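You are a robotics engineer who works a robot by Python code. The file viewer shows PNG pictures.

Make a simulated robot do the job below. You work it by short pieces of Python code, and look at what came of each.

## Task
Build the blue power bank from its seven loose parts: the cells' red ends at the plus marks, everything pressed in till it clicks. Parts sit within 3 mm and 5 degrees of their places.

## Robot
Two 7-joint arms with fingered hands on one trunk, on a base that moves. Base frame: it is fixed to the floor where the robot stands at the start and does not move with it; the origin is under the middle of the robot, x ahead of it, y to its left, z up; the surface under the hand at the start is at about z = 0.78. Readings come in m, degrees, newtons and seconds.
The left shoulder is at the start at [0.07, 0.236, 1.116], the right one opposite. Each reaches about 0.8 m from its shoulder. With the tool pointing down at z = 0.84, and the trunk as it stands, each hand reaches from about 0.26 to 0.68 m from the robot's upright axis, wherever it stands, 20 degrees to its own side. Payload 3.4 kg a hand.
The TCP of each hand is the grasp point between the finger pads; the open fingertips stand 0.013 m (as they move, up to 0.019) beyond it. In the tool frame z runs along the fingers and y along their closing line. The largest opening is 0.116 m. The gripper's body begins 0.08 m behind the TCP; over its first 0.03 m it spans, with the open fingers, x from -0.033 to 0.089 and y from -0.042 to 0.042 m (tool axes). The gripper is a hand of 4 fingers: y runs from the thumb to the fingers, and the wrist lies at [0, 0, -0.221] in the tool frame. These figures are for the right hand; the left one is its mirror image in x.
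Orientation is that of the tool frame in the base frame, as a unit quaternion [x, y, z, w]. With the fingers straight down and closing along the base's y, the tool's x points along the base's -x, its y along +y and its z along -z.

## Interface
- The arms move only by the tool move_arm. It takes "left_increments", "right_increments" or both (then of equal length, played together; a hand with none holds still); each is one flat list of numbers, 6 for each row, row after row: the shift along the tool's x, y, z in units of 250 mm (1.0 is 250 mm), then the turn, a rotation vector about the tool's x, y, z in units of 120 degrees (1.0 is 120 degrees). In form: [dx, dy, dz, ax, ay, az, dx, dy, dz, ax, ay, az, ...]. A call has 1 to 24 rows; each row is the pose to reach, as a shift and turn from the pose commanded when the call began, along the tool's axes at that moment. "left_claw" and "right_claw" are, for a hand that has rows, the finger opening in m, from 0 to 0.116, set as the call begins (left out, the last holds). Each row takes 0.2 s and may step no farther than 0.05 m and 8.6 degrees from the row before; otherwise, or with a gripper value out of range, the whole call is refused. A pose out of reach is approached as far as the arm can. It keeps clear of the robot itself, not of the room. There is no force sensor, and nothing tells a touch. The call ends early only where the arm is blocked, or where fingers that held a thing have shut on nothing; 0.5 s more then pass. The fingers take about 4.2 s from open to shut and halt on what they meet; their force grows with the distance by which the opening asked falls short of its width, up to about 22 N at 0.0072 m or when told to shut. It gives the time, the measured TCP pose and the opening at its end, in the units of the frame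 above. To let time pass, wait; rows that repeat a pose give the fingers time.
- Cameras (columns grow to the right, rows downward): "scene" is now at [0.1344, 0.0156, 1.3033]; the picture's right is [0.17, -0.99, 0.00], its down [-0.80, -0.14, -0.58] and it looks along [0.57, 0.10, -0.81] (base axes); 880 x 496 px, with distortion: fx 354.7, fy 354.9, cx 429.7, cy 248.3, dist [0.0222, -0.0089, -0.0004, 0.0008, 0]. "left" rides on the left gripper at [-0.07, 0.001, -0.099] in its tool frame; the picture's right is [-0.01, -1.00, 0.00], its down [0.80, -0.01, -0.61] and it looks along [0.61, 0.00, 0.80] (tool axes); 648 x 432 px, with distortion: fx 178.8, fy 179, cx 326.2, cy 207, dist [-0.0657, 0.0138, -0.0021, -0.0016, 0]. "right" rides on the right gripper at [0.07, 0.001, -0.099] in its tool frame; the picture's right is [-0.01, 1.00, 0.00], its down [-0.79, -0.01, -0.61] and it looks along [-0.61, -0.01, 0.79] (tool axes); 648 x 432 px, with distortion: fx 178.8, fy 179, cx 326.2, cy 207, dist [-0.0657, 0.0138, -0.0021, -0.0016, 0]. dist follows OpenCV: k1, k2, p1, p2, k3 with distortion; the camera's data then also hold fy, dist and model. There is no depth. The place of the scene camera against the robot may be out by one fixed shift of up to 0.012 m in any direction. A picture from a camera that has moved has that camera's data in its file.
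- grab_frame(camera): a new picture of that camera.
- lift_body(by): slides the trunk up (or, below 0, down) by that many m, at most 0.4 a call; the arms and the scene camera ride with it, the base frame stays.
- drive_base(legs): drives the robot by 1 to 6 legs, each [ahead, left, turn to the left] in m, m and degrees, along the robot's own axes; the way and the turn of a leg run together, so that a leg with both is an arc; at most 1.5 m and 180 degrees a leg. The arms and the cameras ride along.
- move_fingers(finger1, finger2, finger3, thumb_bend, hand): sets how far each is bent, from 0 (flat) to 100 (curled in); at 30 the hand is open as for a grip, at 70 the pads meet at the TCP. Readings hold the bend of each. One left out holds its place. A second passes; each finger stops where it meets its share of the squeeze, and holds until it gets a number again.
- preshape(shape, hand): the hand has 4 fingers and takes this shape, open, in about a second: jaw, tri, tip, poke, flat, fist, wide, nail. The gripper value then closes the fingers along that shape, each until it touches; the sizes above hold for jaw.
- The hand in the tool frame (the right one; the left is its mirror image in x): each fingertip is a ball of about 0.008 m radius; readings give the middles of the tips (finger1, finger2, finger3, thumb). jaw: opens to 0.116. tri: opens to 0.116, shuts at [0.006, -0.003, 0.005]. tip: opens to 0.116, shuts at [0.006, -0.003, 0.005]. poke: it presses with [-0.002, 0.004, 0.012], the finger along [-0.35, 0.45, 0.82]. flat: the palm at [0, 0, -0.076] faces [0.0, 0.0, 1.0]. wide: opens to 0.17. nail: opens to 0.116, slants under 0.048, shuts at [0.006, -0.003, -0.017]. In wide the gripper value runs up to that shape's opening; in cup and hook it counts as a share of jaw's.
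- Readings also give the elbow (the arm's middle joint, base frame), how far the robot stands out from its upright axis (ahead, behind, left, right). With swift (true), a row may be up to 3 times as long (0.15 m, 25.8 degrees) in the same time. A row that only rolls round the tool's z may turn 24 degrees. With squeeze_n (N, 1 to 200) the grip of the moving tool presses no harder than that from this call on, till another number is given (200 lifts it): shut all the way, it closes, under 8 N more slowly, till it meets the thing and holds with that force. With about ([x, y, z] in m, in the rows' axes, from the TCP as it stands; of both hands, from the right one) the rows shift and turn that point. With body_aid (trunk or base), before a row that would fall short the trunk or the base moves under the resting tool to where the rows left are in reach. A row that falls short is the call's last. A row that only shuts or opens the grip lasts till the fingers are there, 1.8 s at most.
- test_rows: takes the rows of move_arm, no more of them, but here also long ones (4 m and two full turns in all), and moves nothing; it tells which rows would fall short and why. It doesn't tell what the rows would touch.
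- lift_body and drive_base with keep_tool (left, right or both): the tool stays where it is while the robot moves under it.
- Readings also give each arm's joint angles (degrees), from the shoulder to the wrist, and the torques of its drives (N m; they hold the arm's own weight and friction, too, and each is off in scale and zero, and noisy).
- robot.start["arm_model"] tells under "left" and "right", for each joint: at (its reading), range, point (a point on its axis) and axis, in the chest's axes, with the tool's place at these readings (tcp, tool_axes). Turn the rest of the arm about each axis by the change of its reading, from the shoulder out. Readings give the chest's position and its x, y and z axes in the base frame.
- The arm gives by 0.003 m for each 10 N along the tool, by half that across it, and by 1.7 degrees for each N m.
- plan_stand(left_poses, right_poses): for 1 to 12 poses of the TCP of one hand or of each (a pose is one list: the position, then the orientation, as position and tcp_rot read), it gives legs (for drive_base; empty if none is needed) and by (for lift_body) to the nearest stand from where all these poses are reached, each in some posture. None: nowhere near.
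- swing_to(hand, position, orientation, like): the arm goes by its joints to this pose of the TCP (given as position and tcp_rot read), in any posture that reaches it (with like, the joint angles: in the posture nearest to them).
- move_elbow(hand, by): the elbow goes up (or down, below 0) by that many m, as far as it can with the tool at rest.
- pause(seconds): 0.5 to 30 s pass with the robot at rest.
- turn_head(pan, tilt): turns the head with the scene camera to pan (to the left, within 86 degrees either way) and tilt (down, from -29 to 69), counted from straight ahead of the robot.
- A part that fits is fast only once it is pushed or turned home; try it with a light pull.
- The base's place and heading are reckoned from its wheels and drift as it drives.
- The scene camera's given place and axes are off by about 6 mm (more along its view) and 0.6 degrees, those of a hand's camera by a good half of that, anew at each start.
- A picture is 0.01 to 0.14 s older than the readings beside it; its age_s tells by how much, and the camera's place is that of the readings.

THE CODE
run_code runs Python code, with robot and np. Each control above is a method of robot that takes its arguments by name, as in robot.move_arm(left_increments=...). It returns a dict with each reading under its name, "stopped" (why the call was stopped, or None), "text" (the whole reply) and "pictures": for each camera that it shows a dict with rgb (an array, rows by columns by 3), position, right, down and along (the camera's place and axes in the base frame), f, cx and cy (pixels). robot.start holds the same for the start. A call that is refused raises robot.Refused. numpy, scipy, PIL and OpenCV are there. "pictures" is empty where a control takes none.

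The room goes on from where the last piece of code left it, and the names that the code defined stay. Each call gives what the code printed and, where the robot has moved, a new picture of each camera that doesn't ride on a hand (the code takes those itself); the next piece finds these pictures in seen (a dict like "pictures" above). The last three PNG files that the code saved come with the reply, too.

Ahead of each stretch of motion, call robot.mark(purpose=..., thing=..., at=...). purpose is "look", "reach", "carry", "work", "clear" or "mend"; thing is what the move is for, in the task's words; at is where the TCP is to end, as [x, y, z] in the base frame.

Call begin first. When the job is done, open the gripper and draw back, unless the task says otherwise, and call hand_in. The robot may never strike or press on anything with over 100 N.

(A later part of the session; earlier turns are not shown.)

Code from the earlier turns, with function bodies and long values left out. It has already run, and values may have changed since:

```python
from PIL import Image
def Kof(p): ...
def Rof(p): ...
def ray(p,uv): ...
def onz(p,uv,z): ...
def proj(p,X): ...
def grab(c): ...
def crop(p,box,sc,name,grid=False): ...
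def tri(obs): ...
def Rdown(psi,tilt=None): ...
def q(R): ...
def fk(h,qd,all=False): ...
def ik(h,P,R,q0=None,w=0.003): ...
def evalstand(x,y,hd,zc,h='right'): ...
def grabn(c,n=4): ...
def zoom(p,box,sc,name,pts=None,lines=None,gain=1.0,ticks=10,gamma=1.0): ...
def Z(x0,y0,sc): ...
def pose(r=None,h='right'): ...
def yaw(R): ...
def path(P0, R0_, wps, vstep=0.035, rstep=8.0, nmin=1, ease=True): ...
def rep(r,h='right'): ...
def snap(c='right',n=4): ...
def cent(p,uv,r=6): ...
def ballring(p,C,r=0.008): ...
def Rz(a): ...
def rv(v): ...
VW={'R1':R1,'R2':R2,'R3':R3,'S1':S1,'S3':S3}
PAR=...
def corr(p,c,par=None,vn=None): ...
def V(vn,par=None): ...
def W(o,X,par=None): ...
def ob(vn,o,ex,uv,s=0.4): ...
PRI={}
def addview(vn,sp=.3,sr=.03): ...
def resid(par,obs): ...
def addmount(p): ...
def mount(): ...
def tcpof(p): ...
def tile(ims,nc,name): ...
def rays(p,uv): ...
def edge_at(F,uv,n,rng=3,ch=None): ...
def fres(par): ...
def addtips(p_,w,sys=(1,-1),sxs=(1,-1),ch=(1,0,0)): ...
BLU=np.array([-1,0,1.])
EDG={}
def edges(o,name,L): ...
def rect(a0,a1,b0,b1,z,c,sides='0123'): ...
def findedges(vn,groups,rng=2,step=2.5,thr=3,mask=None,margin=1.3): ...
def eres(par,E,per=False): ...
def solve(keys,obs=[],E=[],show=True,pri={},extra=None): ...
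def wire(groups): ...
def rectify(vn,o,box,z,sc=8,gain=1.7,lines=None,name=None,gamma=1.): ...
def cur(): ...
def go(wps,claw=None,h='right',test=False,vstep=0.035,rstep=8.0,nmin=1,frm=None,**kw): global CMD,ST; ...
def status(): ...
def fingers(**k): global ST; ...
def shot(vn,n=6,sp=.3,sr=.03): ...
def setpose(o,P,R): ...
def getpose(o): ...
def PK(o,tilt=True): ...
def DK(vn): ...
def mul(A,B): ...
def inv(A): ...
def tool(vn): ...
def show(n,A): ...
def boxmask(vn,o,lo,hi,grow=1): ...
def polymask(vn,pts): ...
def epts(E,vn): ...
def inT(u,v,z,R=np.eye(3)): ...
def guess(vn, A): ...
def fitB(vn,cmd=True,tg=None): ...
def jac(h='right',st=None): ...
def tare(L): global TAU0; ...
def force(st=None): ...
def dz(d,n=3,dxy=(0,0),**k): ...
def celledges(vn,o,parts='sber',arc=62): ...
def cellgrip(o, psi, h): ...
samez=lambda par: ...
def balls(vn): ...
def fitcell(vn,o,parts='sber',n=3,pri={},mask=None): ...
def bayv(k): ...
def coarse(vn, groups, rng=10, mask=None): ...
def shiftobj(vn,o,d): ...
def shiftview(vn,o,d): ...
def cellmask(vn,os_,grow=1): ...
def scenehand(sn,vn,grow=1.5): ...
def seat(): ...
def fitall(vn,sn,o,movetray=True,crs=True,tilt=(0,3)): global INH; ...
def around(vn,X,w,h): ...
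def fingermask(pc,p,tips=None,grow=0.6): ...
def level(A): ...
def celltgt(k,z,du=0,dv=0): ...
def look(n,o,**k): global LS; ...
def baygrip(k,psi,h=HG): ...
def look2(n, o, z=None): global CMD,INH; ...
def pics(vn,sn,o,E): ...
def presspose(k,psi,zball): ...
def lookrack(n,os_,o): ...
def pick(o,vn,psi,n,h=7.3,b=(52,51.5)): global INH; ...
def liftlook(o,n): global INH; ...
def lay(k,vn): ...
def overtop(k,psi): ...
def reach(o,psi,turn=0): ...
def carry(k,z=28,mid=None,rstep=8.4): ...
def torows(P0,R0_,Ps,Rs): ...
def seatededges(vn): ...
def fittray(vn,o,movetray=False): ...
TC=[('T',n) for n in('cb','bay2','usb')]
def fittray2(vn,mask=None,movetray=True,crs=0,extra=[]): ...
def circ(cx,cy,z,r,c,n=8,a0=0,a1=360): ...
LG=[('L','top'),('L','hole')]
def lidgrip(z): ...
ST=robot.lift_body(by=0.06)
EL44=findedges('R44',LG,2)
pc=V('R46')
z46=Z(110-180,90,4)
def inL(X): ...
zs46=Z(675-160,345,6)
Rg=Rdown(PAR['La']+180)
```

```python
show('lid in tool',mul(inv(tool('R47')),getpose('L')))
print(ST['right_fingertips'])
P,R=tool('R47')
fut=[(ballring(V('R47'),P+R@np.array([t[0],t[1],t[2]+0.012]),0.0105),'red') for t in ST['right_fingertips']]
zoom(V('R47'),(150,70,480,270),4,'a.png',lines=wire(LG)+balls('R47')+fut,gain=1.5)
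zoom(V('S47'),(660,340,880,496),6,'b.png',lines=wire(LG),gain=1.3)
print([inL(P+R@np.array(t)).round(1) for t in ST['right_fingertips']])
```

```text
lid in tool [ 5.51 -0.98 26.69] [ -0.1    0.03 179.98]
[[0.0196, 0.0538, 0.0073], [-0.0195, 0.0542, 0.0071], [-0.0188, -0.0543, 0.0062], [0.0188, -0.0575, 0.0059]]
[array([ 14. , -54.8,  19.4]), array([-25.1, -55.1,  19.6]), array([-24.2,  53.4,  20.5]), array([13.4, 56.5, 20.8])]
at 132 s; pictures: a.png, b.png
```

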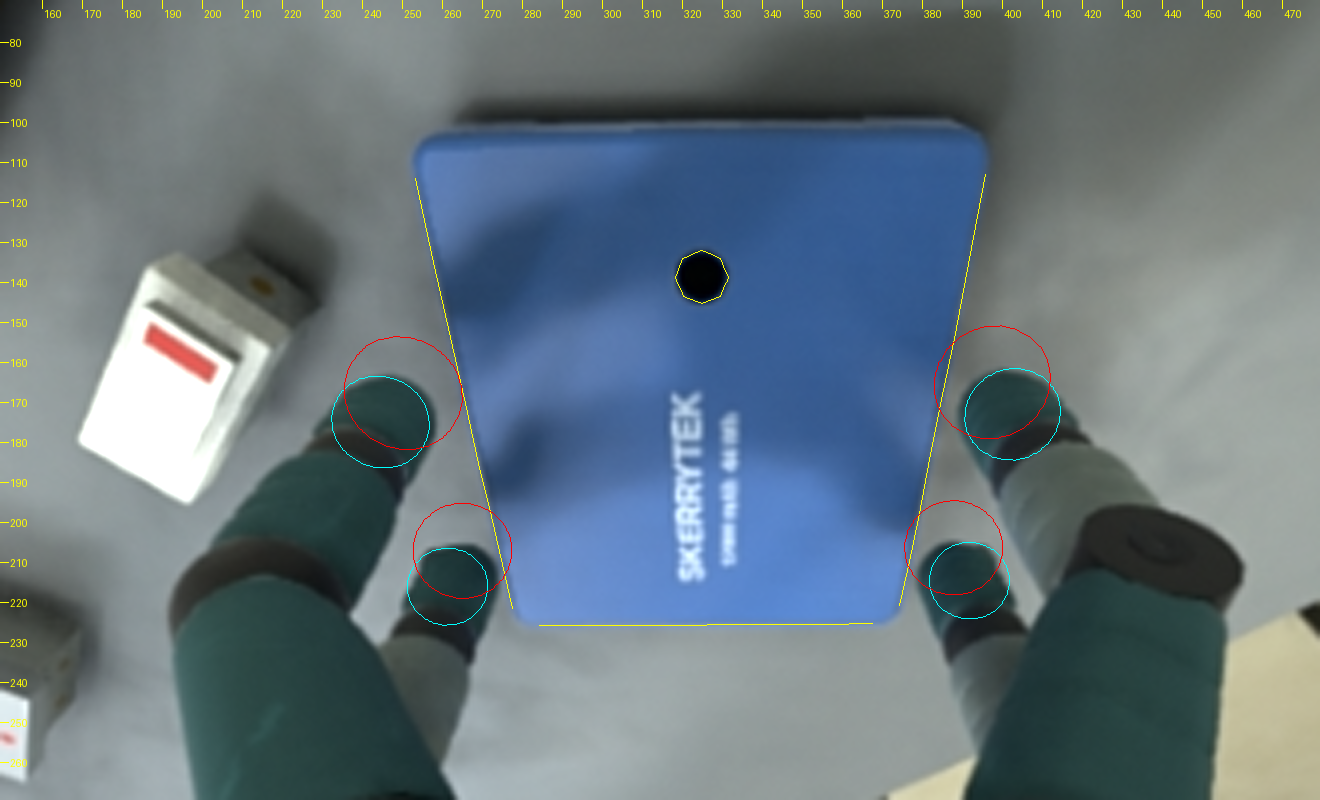

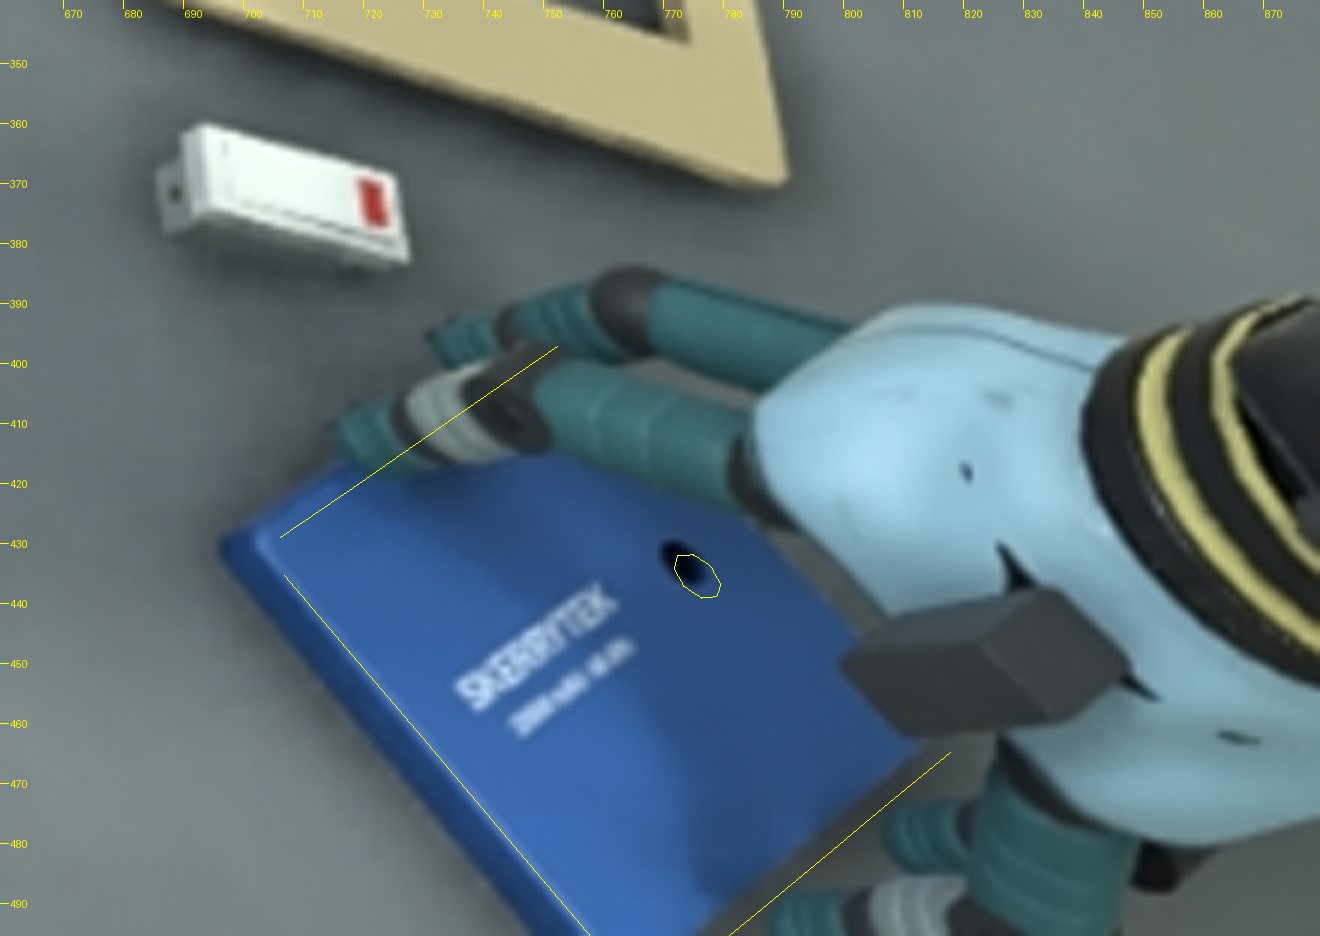

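```python
for k,v in VW.items():
    if k[0]=='R' and 'st' in v:
        s=v['st'];print(k,s['right_shape'],s['right_width'],s['right_bend'],(np.array(s['right_fingertips'])[:,1:]*1000).round(1).tolist())
```

```text
R2 tip 0.0699 [46.0, 46.0, 46.0, 46.0] [[43.2, 5.0], [42.8, 5.3], [-43.2, 5.3], [-43.0, 5.3]]
R3 tip 0.0699 [46.0, 46.0, 46.0, 46.0] [[43.2, 5.0], [42.8, 5.3], [-43.2, 5.3], [-43.0, 5.3]]
R4 fingers 0.1173 [30.0, 65.0, 65.0, 26.0] [[66.1, 5.2], [14.8, 3.9], [-14.7, 4.8], [-65.9, 5.5]]
R5 fingers 0.1176 [30.0, 69.0, 70.0, 26.0] [[66.5, 4.4], [11.1, 2.3], [-8.7, 3.1], [-65.9, 5.5]]
R6 fingers 0.1176 [30.0, 69.0, 70.0, 26.0] [[66.5, 4.4], [11.1, 2.3], [-8.7, 3.1], [-65.9, 5.5]]
R7 fingers 0.1176 [30.0, 69.0, 70.0, 26.0] [[66.5, 4.4], [11.1, 2.3], [-8.7, 3.1], [-65.9, 5.5]]
R8 fingers 0.1176 [30.0, 69.0, 70.0, 26.0] [[66.5, 4.4], [11.1, 2.3], [-8.7, 3.1], [-65.9, 5.5]]
R9 fingers 0.1176 [30.0, 69.0, 70.0, 26.0] [[66.5, 4.4], [11.1, 2.3], [-8.7, 3.1], [-65.9, 5.5]]
R10 fingers 0.1176 [30.0, 69.0, 70.0, 26.0] [[66.5, 4.4], [11.1, 2.3], [-8.7, 3.1], [-65.9, 5.5]]
R11 fingers 0.1176 [30.0, 69.0, 70.0, 26.0] [[66.5, 4.4], [10.5, 2.8], [-8.7, 3.1], [-65.9, 5.5]]
R12 fingers 0.1176 [30.0, 69.0, 70.0, 26.0] [[66.5, 4.4], [10.7, 2.1], [-8.5, 2.0], [-65.9, 5.5]]
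R13 fingers 0.1176 [30.0, 68.0, 69.0, 26.0] [[66.5, 4.4], [11.4, 3.0], [-9.5, 3.0], [-65.9, 5.5]]
R14 fingers 0.1175 [30.0, 65.0, 65.0, 26.0] [[66.5, 4.4], [15.0, 4.2], [-14.9, 4.0], [-65.9, 5.5]]
R15 fingers 0.1175 [30.0, 65.0, 65.0, 26.0] [[66.5, 4.4], [15.0, 4.2], [-14.9, 4.0], [-65.9, 5.5]]
R16 fingers 0.0831 [42.0, 22.0, 22.0, 41.0] [[49.9, 5.3], [72.7, 1.7], [-73.4, 1.8], [-48.1, 5.1]]
R17 fingers 0.0831 [42.0, 22.0, 22.0, 41.0] [[49.9, 5.3], [73.7, 1.1], [-73.6, 2.3], [-48.1, 5.1]]
R18 fingers 0.0601 [40.0, 22.0, 22.0, 58.0] [[51.9, 4.8], [73.7, 1.1], [-73.6, 2.3], [-23.1, 4.5]]
R19 fingers 0.0599 [39.0, 22.0, 22.0, 58.0] [[51.9, 4.8], [73.7, 1.1], [-73.6, 2.3], [-23.1, 3.3]]
R20 fingers 0.0599 [39.0, 22.0, 22.0, 58.0] [[51.9, 4.8], [73.7, 1.1], [-73.6, 2.3], [-23.1, 3.3]]
R21 fingers 0.0602 [39.0, 22.0, 22.0, 58.0] [[53.4, 4.5], [73.7, 1.1], [-73.6, 2.3], [-23.1, 3.3]]
R22 fingers 0.087 [36.0, 22.0, 22.0, 45.0] [[58.3, 5.0], [73.7, 1.1], [-73.6, 2.3], [-44.4, 5.3]]
R23 fingers 0.0583 [54.0, 22.0, 22.0, 45.0] [[31.4, 5.3], [73.7, 1.1], [-73.6, 2.3], [-43.7, 4.8]]
R24 fingers 0.0399 [57.0, 22.0, 22.0, 56.0] [[28.3, 4.0], [73.7, 1.1], [-73.6, 2.3], [-27.1, 4.0]]
R25 fingers 0.0701 [46.0, 22.0, 22.0, 45.0] [[43.2, 4.8], [73.7, 1.1], [-73.6, 2.3], [-42.3, 5.6]]
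R26 fingers 0.0554 [54.0, 22.0, 22.0, 48.0] [[32.7, 3.7], [73.7, 1.1], [-73.6, 2.3], [-38.3, 4.8]]
R27 fingers 0.07 [47.0, 22.0, 22.0, 44.0] [[41.0, 5.2], [73.7, 1.1], [-73.6, 2.3], [-43.7, 5.2]]
R28 fingers 0.0793 [43.0, 22.0, 22.0, 42.0] [[46.8, 5.3], [73.7, 1.1], [-73.6, 2.3], [-46.4, 4.3]]
R29 fingers 0.0605 [47.0, 22.0, 22.0, 51.0] [[40.1, 4.8], [73.7, 1.1], [-73.6, 2.3], [-34.6, 3.5]]
R30 fingers 0.0605 [47.0, 22.0, 22.0, 51.0] [[40.1, 4.8], [73.7, 1.1], [-73.6, 2.3], [-34.6, 3.5]]
R31 fingers 0.0396 [57.0, 22.0, 22.0, 57.0] [[27.0, 5.2], [73.7, 1.1], [-73.6, 2.3], [-27.0, 4.9]]
R32 fingers 0.0387 [57.0, 22.0, 22.0, 57.0] [[27.5, 5.0], [73.7, 1.1], [-73.6, 2.3], [-26.2, 3.2]]
R33 fingers 0.0791 [43.0, 22.0, 22.0, 43.0] [[46.7, 4.8], [73.7, 1.1], [-73.6, 2.3], [-47.5, 4.6]]
R34 fingers 0.0611 [48.0, 22.0, 22.0, 52.0] [[39.7, 4.9], [73.7, 1.1], [-73.6, 2.3], [-36.4, 5.6]]
R35 fingers 0.0608 [48.0, 22.0, 22.0, 52.0] [[39.7, 4.9], [73.7, 1.1], [-73.6, 2.3], [-36.4, 5.6]]
R36 fingers 0.0608 [48.0, 22.0, 22.0, 52.0] [[39.7, 4.9], [73.7, 1.1], [-73.6, 2.3], [-36.4, 5.6]]
R37 fingers 0.0401 [56.0, 22.0, 22.0, 57.0] [[27.8, 5.0], [73.7, 1.1], [-73.6, 2.3], [-27.3, 5.3]]
R38 fingers 0.0383 [57.0, 22.0, 22.0, 57.0] [[26.5, 3.3], [73.7, 1.1], [-73.6, 2.3], [-25.3, 4.8]]
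R39 fingers 0.0786 [43.0, 22.0, 22.0, 43.0] [[46.2, 5.3], [73.7, 1.1], [-73.6, 2.3], [-46.2, 5.1]]
R40 fingers 0.0609 [48.0, 22.0, 22.0, 50.0] [[40.1, 5.8], [73.7, 1.1], [-73.6, 2.3], [-36.5, 4.1]]
R41 fingers 0.0609 [48.0, 22.0, 22.0, 50.0] [[40.1, 5.8], [73.7, 1.1], [-73.6, 2.3], [-36.5, 4.1]]
R42 fingers 0.04 [56.0, 22.0, 22.0, 57.0] [[27.9, 5.6], [73.7, 1.1], [-73.6, 2.3], [-27.4, 4.8]]
R43 fingers 0.0392 [57.0, 22.0, 22.0, 56.0] [[27.2, 3.9], [73.7, 1.1], [-73.6, 2.3], [-26.8, 3.9]]
R0 jaw 0.1159 [30.0, 30.0, 30.0, 30.0] [[66.2, 4.5], [65.4, 4.7], [-65.7, 4.4], [-66.3, 5.0]]
R44 tip 0.1162 [30.0, 30.0, 30.0, 28.0] [[65.9, 5.6], [65.9, 4.1], [-66.6, 4.8], [-66.1, 4.9]]
R45 tip 0.1162 [30.0, 30.0, 30.0, 25.0] [[65.9, 5.6], [65.9, 4.1], [-66.6, 4.8], [-72.6, 2.6]]
R46 tip 0.1157 [30.0, 30.0, 30.0, 30.0] [[65.9, 5.6], [65.9, 4.1], [-66.6, 4.8], [-65.7, 4.8]]
R47 tip 0.1051 [38.0, 39.0, 38.0, 34.0] [[53.8, 7.3], [54.2, 7.1], [-54.3, 6.2], [-57.5, 5.9]]
at 132 s; pictures: none, as the robot has not moved
```

```python
shot('R48');s=VW['R48']['st']
print(s['time_s'],s['right_shape'],s['right_width'],s['right_bend'],s['right_fingertips'])
print(ST['text'])
ims=[zoom(V(v),(170,140,490,320),4,None,lines=balls(v),gain=2.2) for v in ['R46','R48']]
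tile(ims,1,'a.png')
```

```text
131.7 tip 0.1051 [38.0, 39.0, 38.0, 34.0] [[0.0196, 0.0538, 0.0073], [-0.0195, 0.0542, 0.0071], [-0.0188, -0.0543, 0.0062], [0.0188, -0.0575, 0.0059]]
time_s: 131.7
left_position: [0.4348, 0.8568, 1.0851]
left_tcp_rot: [0.002, 1.0, -0.001, -0.001]
left_width: 0.1158
left_shape: jaw
left_bend: [30.0, 30.0, 30.0, 30.0]
left_fingertips: [[-0.019, 0.0657, 0.0051], [0.0197, 0.0661, 0.0038], [0.019, -0.066, 0.0049], [-0.0196, -0.0659, 0.0055]]
left_joint angles: [52.8, 123.4, -45.3, 110.0, -67.5, 94.4, -94.7]
left_joint torques: [1.73, 8.36, 3.92, -3.15, 0.11, 0.06, -0.02]
left_elbow: [0.1352, 0.8075, 1.2713]
right_position: [0.4315, -0.0952, 0.8223]
right_tcp_rot: [0.889, -0.458, 0.001, 0.0]
right_width: 0.1051
right_shape: tip
right_bend: [38.0, 39.0, 38.0, 34.0]
right_fingertips: [[0.0196, 0.0538, 0.0073], [-0.0195, 0.0542, 0.0071], [-0.0188, -0.0543, 0.0062], [0.0188, -0.0575, 0.0059]]
right_joint angles: [49.5, 106.9, -83.4, 127.7, -102.1, 57.6, -10.6]
right_joint torques: [3.01, 5.41, 5.01, 1.08, -0.06, -0.01, 0.16]
right_elbow: [0.1888, -0.1734, 1.2117]
right joints allow a turn about the tool's z of: [180.0, -160.0]
trunk travel left (down, up): [-0.682, 0.258]
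robot x, y, heading: [0.1585, 0.3317, -0.2]
stands out: [0.371, 0.263, 0.603, 0.567]
chest position: [0.1582, 0.3303, 1.1749]
chest axes: [[1.0, -0.0043, -0.0007], [0.0043, 1.0, -0.0001], [0.0007, 0.0001, 1.0]]
head pan, tilt: [9.8, 54.2]
at 132 s; pictures: a.png
```

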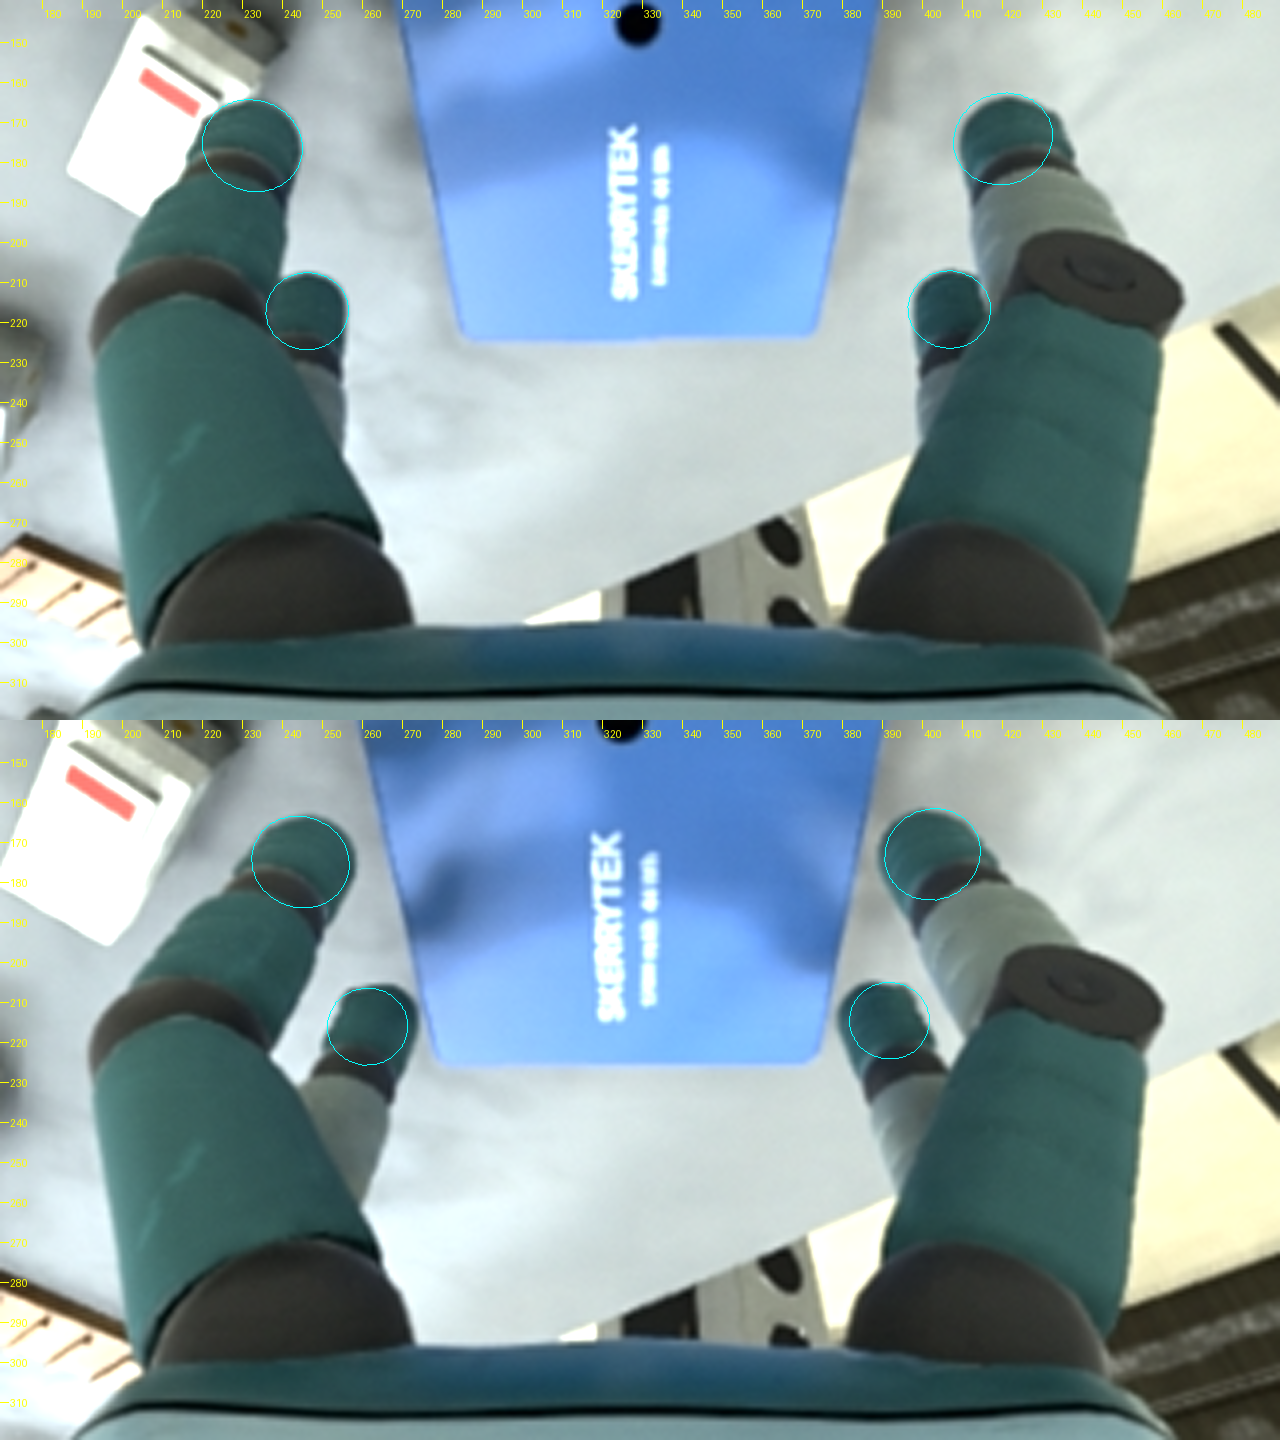

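```python
ims=[rectify(v,'L',(-50,30,60,125),12,sc=6,gain=1.2,lines=[[(-55,48.6),(55,48.6)]]) for v in ['R46','R47','S47']]
ims.append(rectify('R47','L',(-50,30,60,125),18,sc=6,gain=1.2,lines=[[(-55,48.6),(55,48.6)]]))
tile(ims,2,'a.png')
tile([zoom(V('R46'),(175,125,255,205),8,None,gain=1.2),zoom(V('R47'),(160,120,240,200),8,None,gain=1.2)],2,'b.png')
```

```text
at 132 s; pictures: a.png, b.png
```

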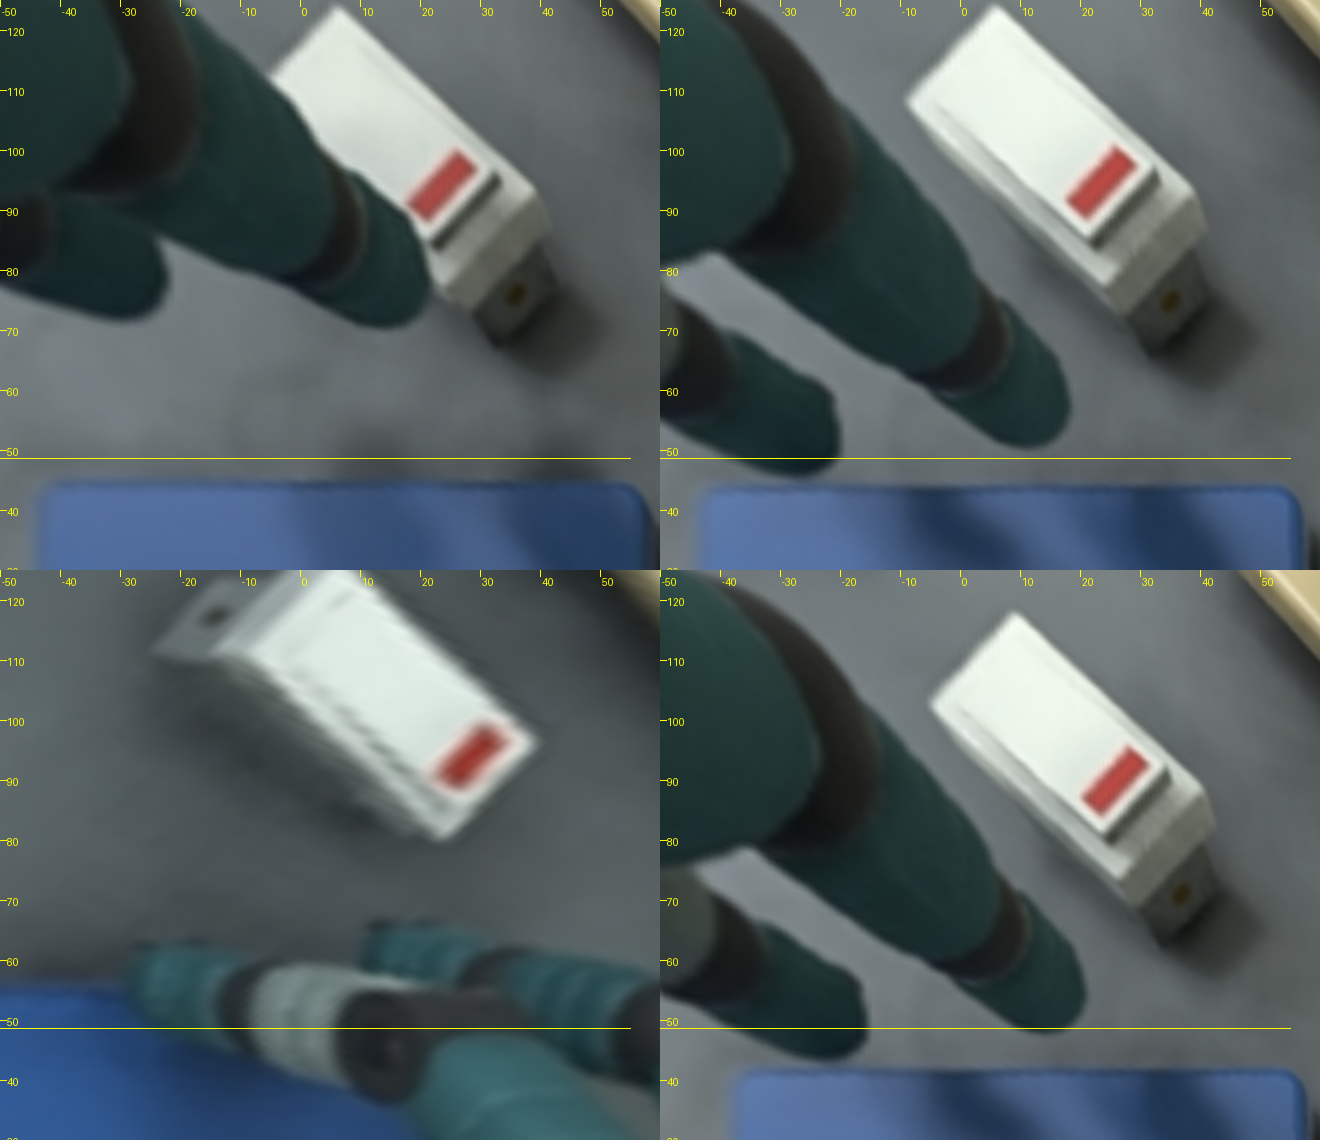

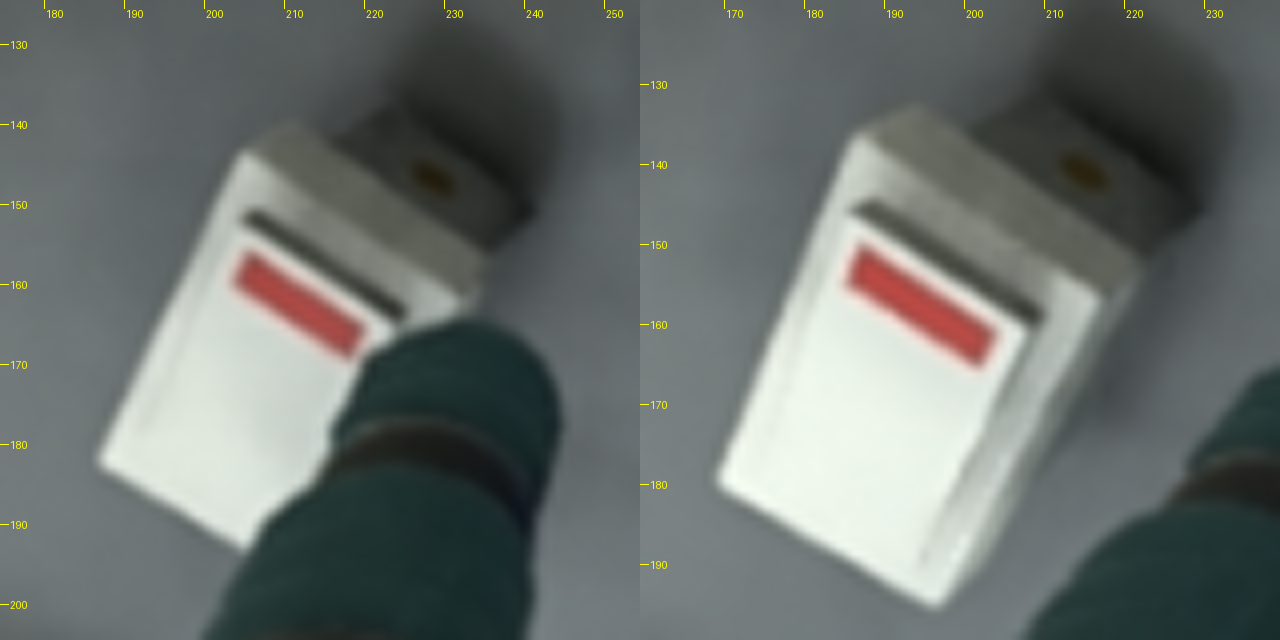

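```python
tare(['R46','R47'])
robot.mark(purpose='reach',thing='lid of the power bank',at=W('L',[-5.5,-1.5,0]).tolist())
go([(W('L',[-5.5,-1.5,17]),Rg)],claw=0.116,frm=tool('R47'),nmin=3)
tips=np.array(ST['right_fingertips']);print(tips);force()
if np.abs(tips[:,1]).min()>0.061:
    go([(W('L',[-5.5,-1.5,0.5]),Rg)],frm=CMD,nmin=3);force()
shot('R49');shot('S49');PRI.update(guess('R49',CMD))
for it in range(3):
    E=findedges('R49',LG,3)+findedges('R47',LG,2)+findedges('R46',LG,2)
    solve(['Lx','Ly','Lz','La']+DK('R49'),[],E,show=it==2)
show('lid in tool',mul(inv(tool('R49')),getpose('L')))
zoom(V('R49'),(150,70,480,270),4,'a.png',lines=wire(LG)+balls('R49'),gain=1.5)
zoom(V('S49'),(660,340,880,496),6,'b.png',gain=1.3)
print(ST['right_fingertips'])
```

```text
t 132.7 P [425.8 -97.4 814.7] yaw 125.36 err mm [-0.6  0.6  2.4] deg [0.01 0.07 0.14] w 0.1152 bend [30.0, 30.0, 30.0, 31.0] 
  q [48.7, 105.9, -84.2, 126.8, -103.2, 56.3, -10.1] tau [2.8, 5.15, 4.84, 1.12, -0.14, -0.07, 0.22]
[[ 0.0187  0.0656  0.0046]
 [-0.0191  0.0658  0.0051]
 [-0.0193 -0.0658  0.0044]
 [ 0.019  -0.0648  0.0045]]
force on hand [ 0.8 -0.4 -0.1] fz only 1.1 dtau [-0.29 -0.03 -0.31  0.25 -0.09 -0.11  0.05]
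t 133.6 P [427.4 -97.1 797.7] yaw 125.35 err mm [1.  0.9 1.9] deg [-0.03  0.12  0.15] w 0.1152 bend [30.0, 30.0, 30.0, 31.0] 
  q [47.4, 103.6, -85.5, 125.1, -105.4, 54.4, -8.7] tau [2.97, 5.4, 4.72, 1.12, -0.15, -0.06, 0.24]
force on hand [ 1.4 -0.2 -0.8] fz only 1.1 dtau [-0.11  0.22 -0.43  0.25 -0.1  -0.1   0.06]
rms 0.29 Lx=430.83(0.05), Ly=-101.59(0.06), Lz=795.32(0.11), La=-54.39(0.07), R49d0=0.55(0.20), R49d1=-0.37(0.22), R49d2=1.73(0.17), R49d3=-0.24(0.09), R49d4=0.04(0.08), R49d5=-0.11(0.09)
lid in tool [ 6.83 -0.83  1.09] [ -0.16   0.11 180.  ]
[[0.0187, 0.0656, 0.0046], [-0.0191, 0.0658, 0.0051], [-0.0193, -0.0658, 0.0044], [0.019, -0.0648, 0.0045]]
at 134 s; pictures: scene, a.png, b.png
```

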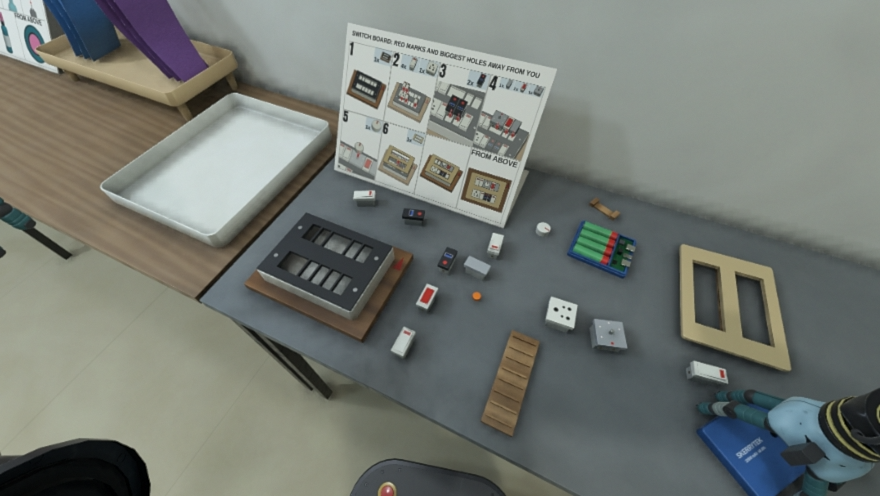

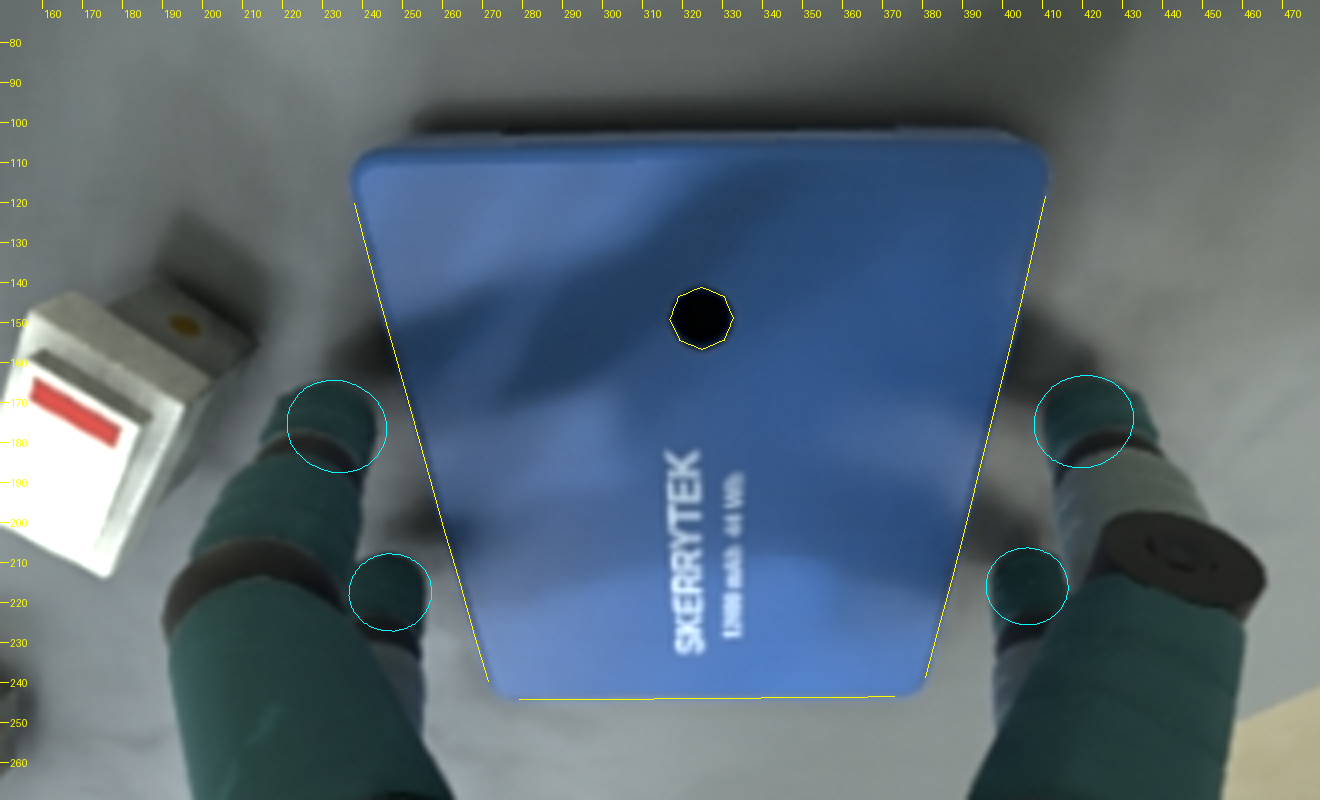

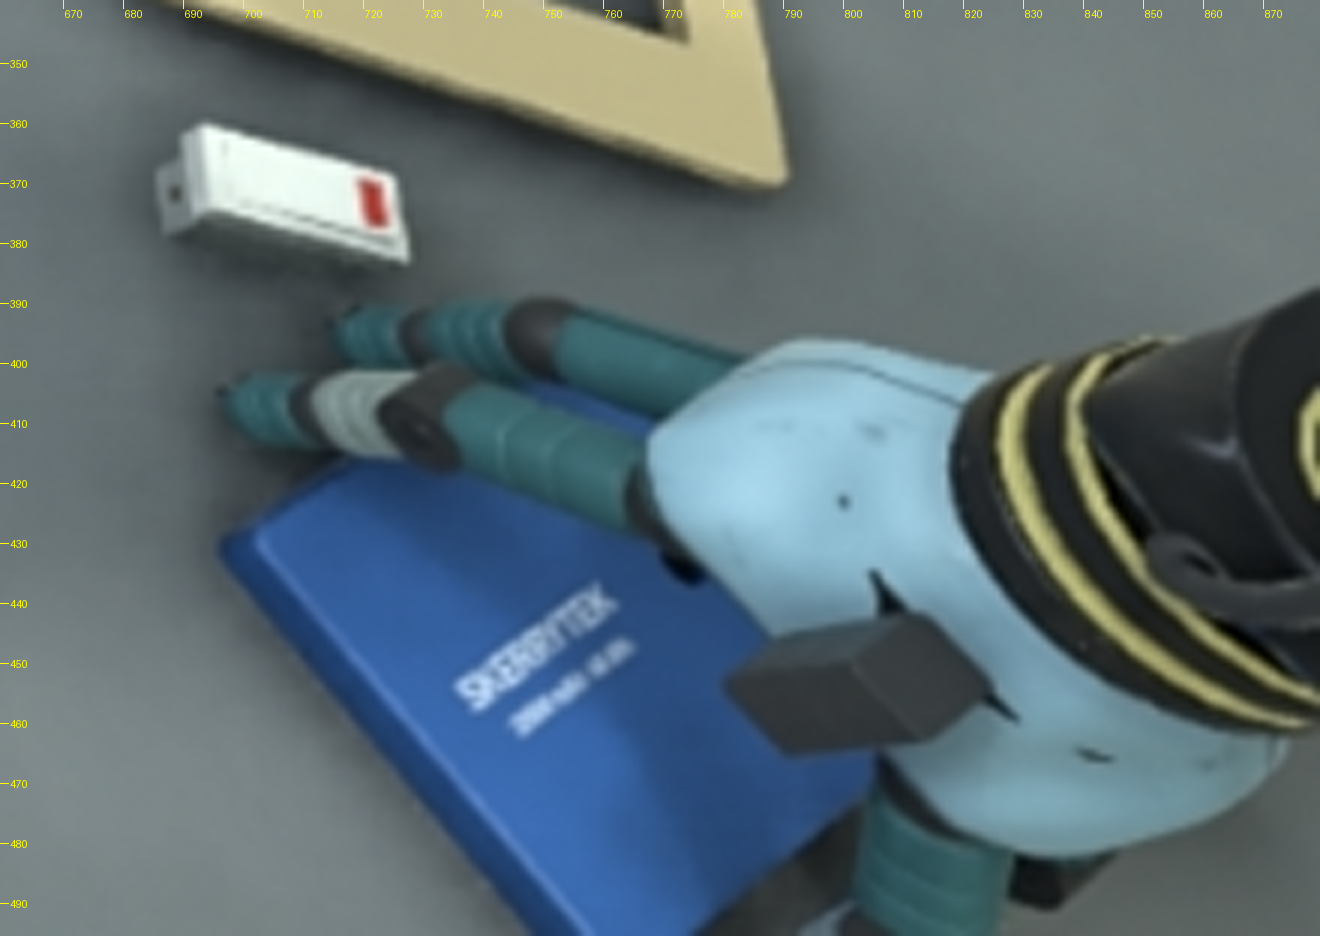

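```python
robot.mark(purpose='reach',thing='lid of the power bank',at=W('L',[-4,0,0]).tolist())
go([(W('L',[-4,-0.2,0.0]),Rg)],claw=0.085,frm=tool('R49'),nmin=2,squeeze_n=22);force()
shot('R50');shot('S50');PRI.update(guess('R50',CMD))
s=VW['R50']['st'];print(s['time_s'],s['right_width'],s['right_bend'],s['right_fingertips']);force(s)
L0=getpose('L')
for it in range(3):
    E=findedges('R50',LG,3)
    solve(PK('L'),[],E,show=it==2)
show('lid in tool',mul(inv(tool('R50')),getpose('L')))
zoom(V('R50'),(150,70,480,270),4,'a.png',lines=wire(LG)+balls('R50'),gain=1.5)
zoom(V('S50'),(660,340,880,496),6,'b.png',gain=1.3)
```

```text
t 134.5 P [429.4 -99.3 795.4] yaw 125.40 err mm [ 1.1 -0.9  0.1] deg [-0.05  0.23  0.1 ] w 0.092 bend [38.0, 38.0, 39.0, 39.0] 
  q [47.3, 103.2, -85.5, 124.3, -105.1, 54.3, -9.3] tau [3.4, 6.39, 4.89, 1.43, -0.05, -0.01, 0.18]
force on hand [ 3.5 -0.1 -5.6] fz only -0.5 dtau [ 0.31  1.21 -0.26  0.55  0.   -0.05  0.01]
134.5 0.092 [38.0, 38.0, 39.0, 39.0] [[0.0192, 0.0547, 0.005], [-0.019, 0.0547, 0.0046], [-0.0195, -0.0533, 0.0051], [0.019, -0.0534, 0.0052]]
force on hand [ 3.5 -0.1 -5.6] fz only -0.5 dtau [ 0.31  1.21 -0.26  0.55  0.   -0.05  0.01]
rms 0.29 Lx=430.23(0.07), Ly=-102.69(0.07), Lz=796.03(0.11), La=-54.95(0.09), Lr0=-0.29(0.17), Lr1=0.08(0.11)
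lid in tool [ 4.55  0.92 -0.71] [  0.45  -0.08 179.71]
at 134 s; pictures: scene, a.png, b.png
```

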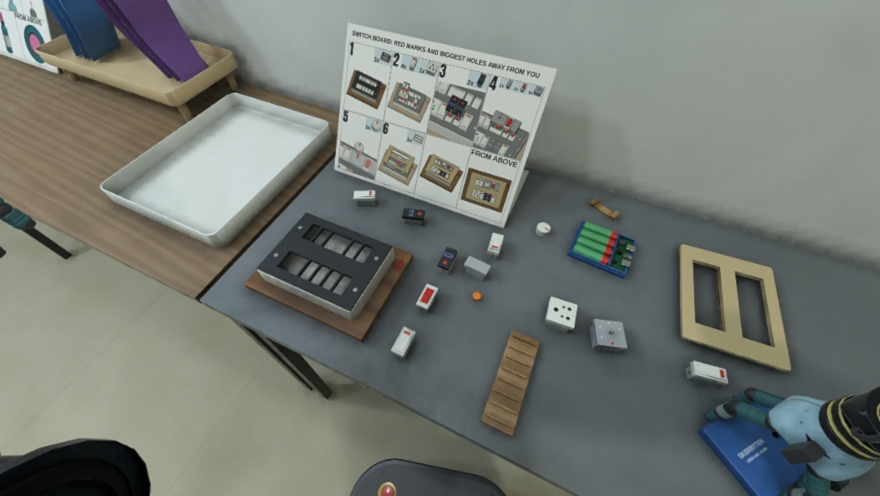

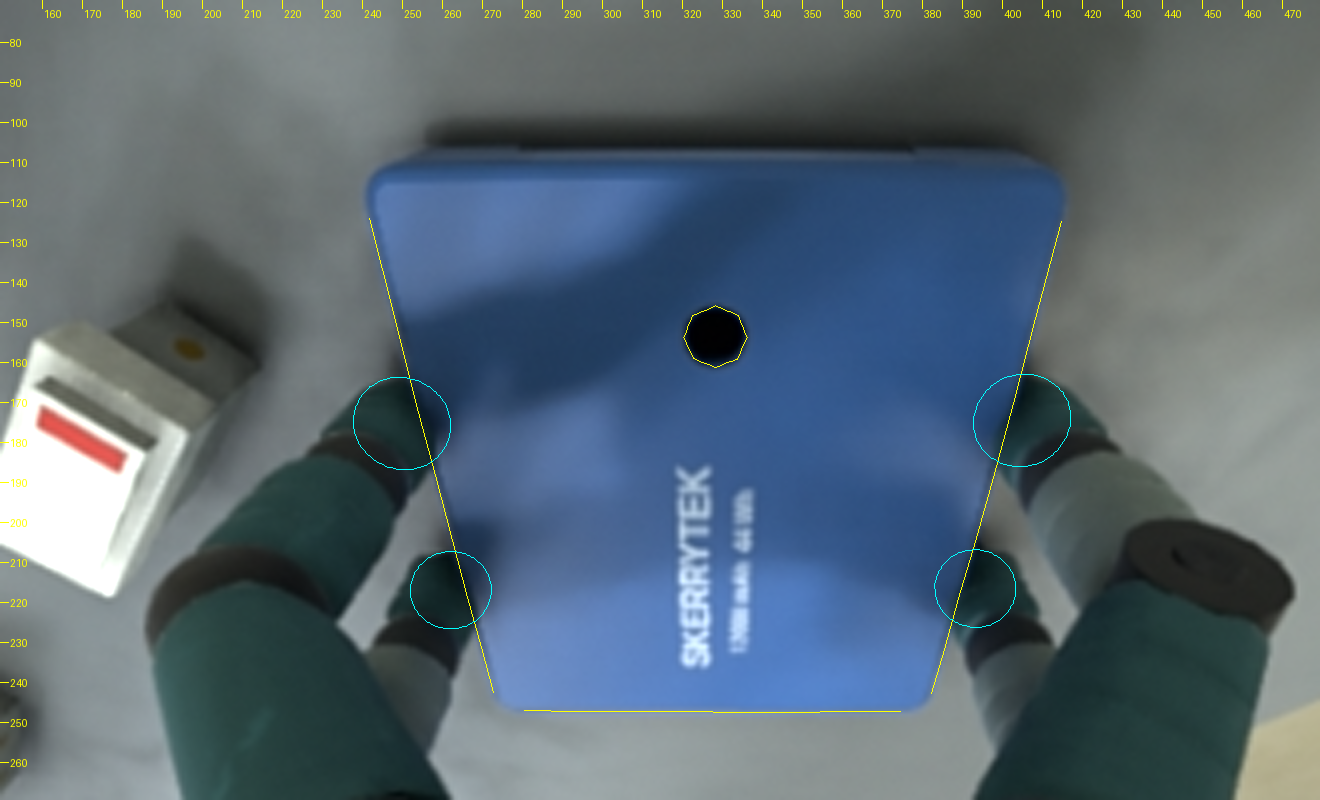

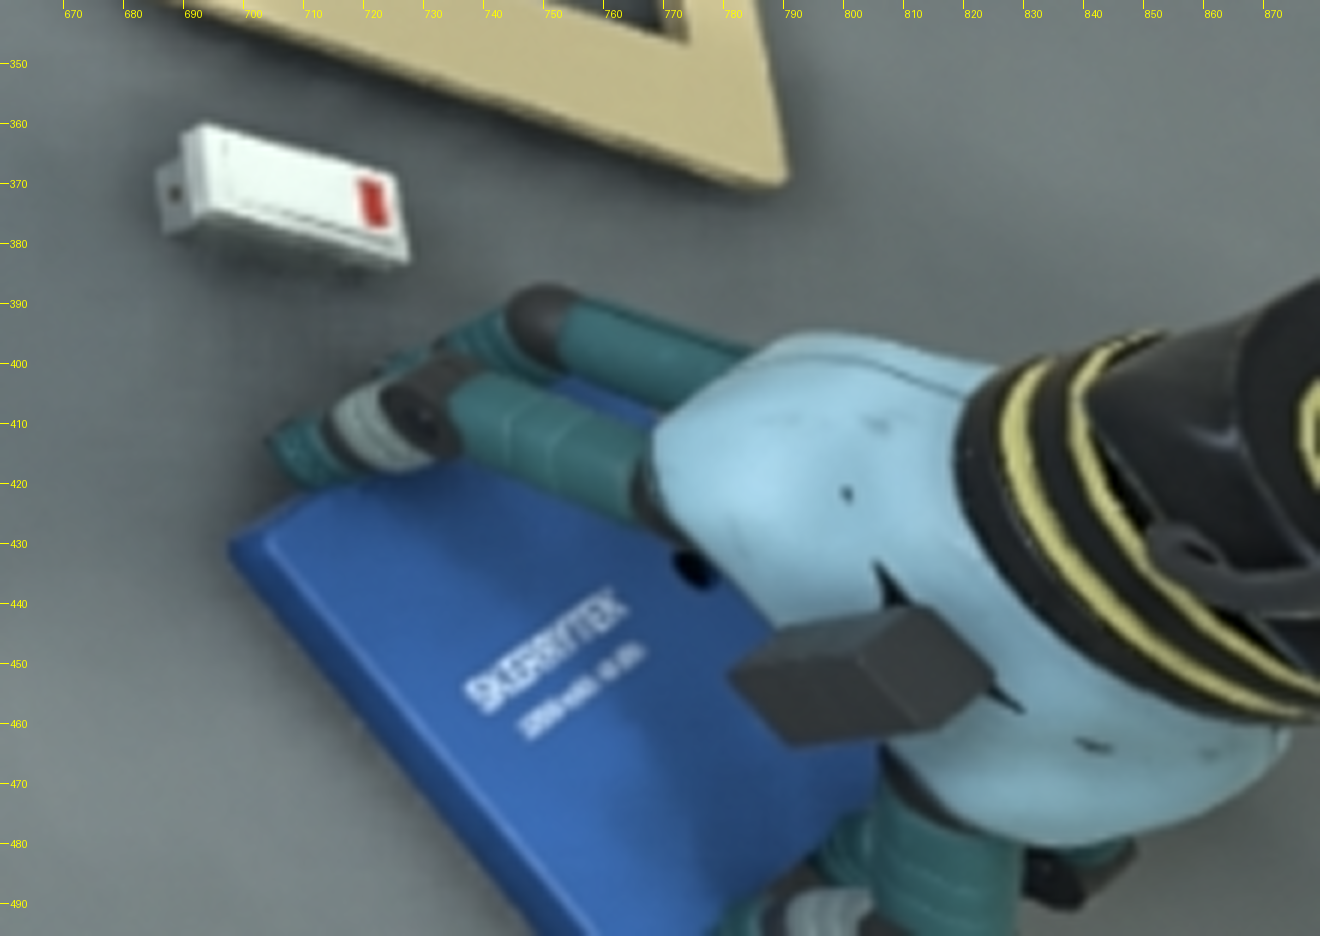

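```python
PAR.update(Tx=758,Ty=82,Tz=784.4);seat()
LT=mul(inv(tool('R50')),getpose('L'))
def lidat(u,v,z,R=np.eye(3)): return mul(inT(u,v,z,R),inv(LT))
A0=tool('R50')
H1=lidat(18,-62,72);print(H1[0],yaw(H1[1]))
mid=(A0[0]*.55+H1[0]*.45);mid[2]=0.895
wps=[(A0[0]+[0,0,0.03],A0[1]),(A0[0]+[0.012,0.004,0.07],A0[1]),(mid,Rdown(100)),H1]
go(wps+[lidat(14.5,0,45),lidat(14.5,0,10)],frm=A0,test=True)
Ps,Rs=path(*A0,wps,0.04,8,1);print(np.c_[Ps.round(3),[round(yaw(r)) for r in Rs]])
print(tri([(V('S46'),(1223/2,663/2)),(V('R46'),(288/2,502/2))]))
```

```text
[0.6961 0.0909 0.8557] 69.88059794370153
16 rows: every row is in reach
right fingertips at the last pose, as now bent (base frame): [[0.701, 0.076, 0.789], [0.714, 0.111, 0.789], [0.815, 0.074, 0.79], [0.802, 0.039, 0.79]]
[[  0.428  -0.098   0.815 125.   ]
 [  0.435  -0.096   0.857 125.   ]
 [  0.454  -0.086   0.875 121.   ]
 [  0.485  -0.063   0.886 113.   ]
 [  0.521  -0.035   0.893 106.   ]
 [  0.554  -0.009   0.895  99.   ]
 [  0.585   0.013   0.893  92.   ]
 [  0.617   0.036   0.887  86.   ]
 [  0.648   0.058   0.878  80.   ]
 [  0.68    0.08    0.864  73.   ]
 [  0.696   0.091   0.856  70.   ]]
(array([0.5614, 0.0885, 0.815 ]), [array([-0.1,  0.5]), array([-0.9, -0. ])])
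at 134 s; pictures: scene
```

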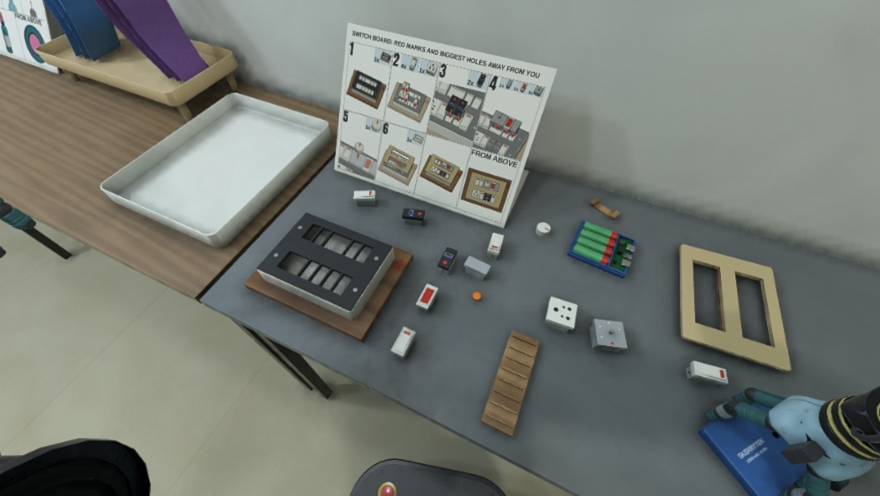

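```python
mid[2]=0.880
wps=[(A0[0]+[0,0,0.03],A0[1]),(A0[0]+[0.012,0.004,0.062],A0[1]),(mid,Rdown(100)),H1]
robot.mark(purpose='carry',thing='lid of the power bank',at=lidat(14.5,0,21)[0].tolist())
go(wps,frm=A0,vstep=0.035)
shot('R51');shot('S51');PRI.update(guess('R51',CMD))
setpose('L',*mul(tool('R51'),LT))
zoom(V('R51'),(130,50,460,270),4,'a.png',lines=wire(LG)+wire(TC),gain=1.5)
zoom(V('S51'),(520,150,740,320),6,'b.png',gain=1.3,lines=wire(LG)+wire(TC))
```

```text
t 137.5 P [697.2  95.  856.8] yaw 69.83 err mm [1.1 4.1 1.1] deg [-0.1   0.24  0.05] w 0.0906 bend [38.0, 38.0, 39.0, 40.0] 
  q [65.8, 40.2, -71.3, 79.4, -108.7, 89.1, 56.1] tau [12.75, 1.2, 6.15, 2.26, -0.16, -0.01, 0.21]
at 137 s; pictures: scene, a.png, b.png
```

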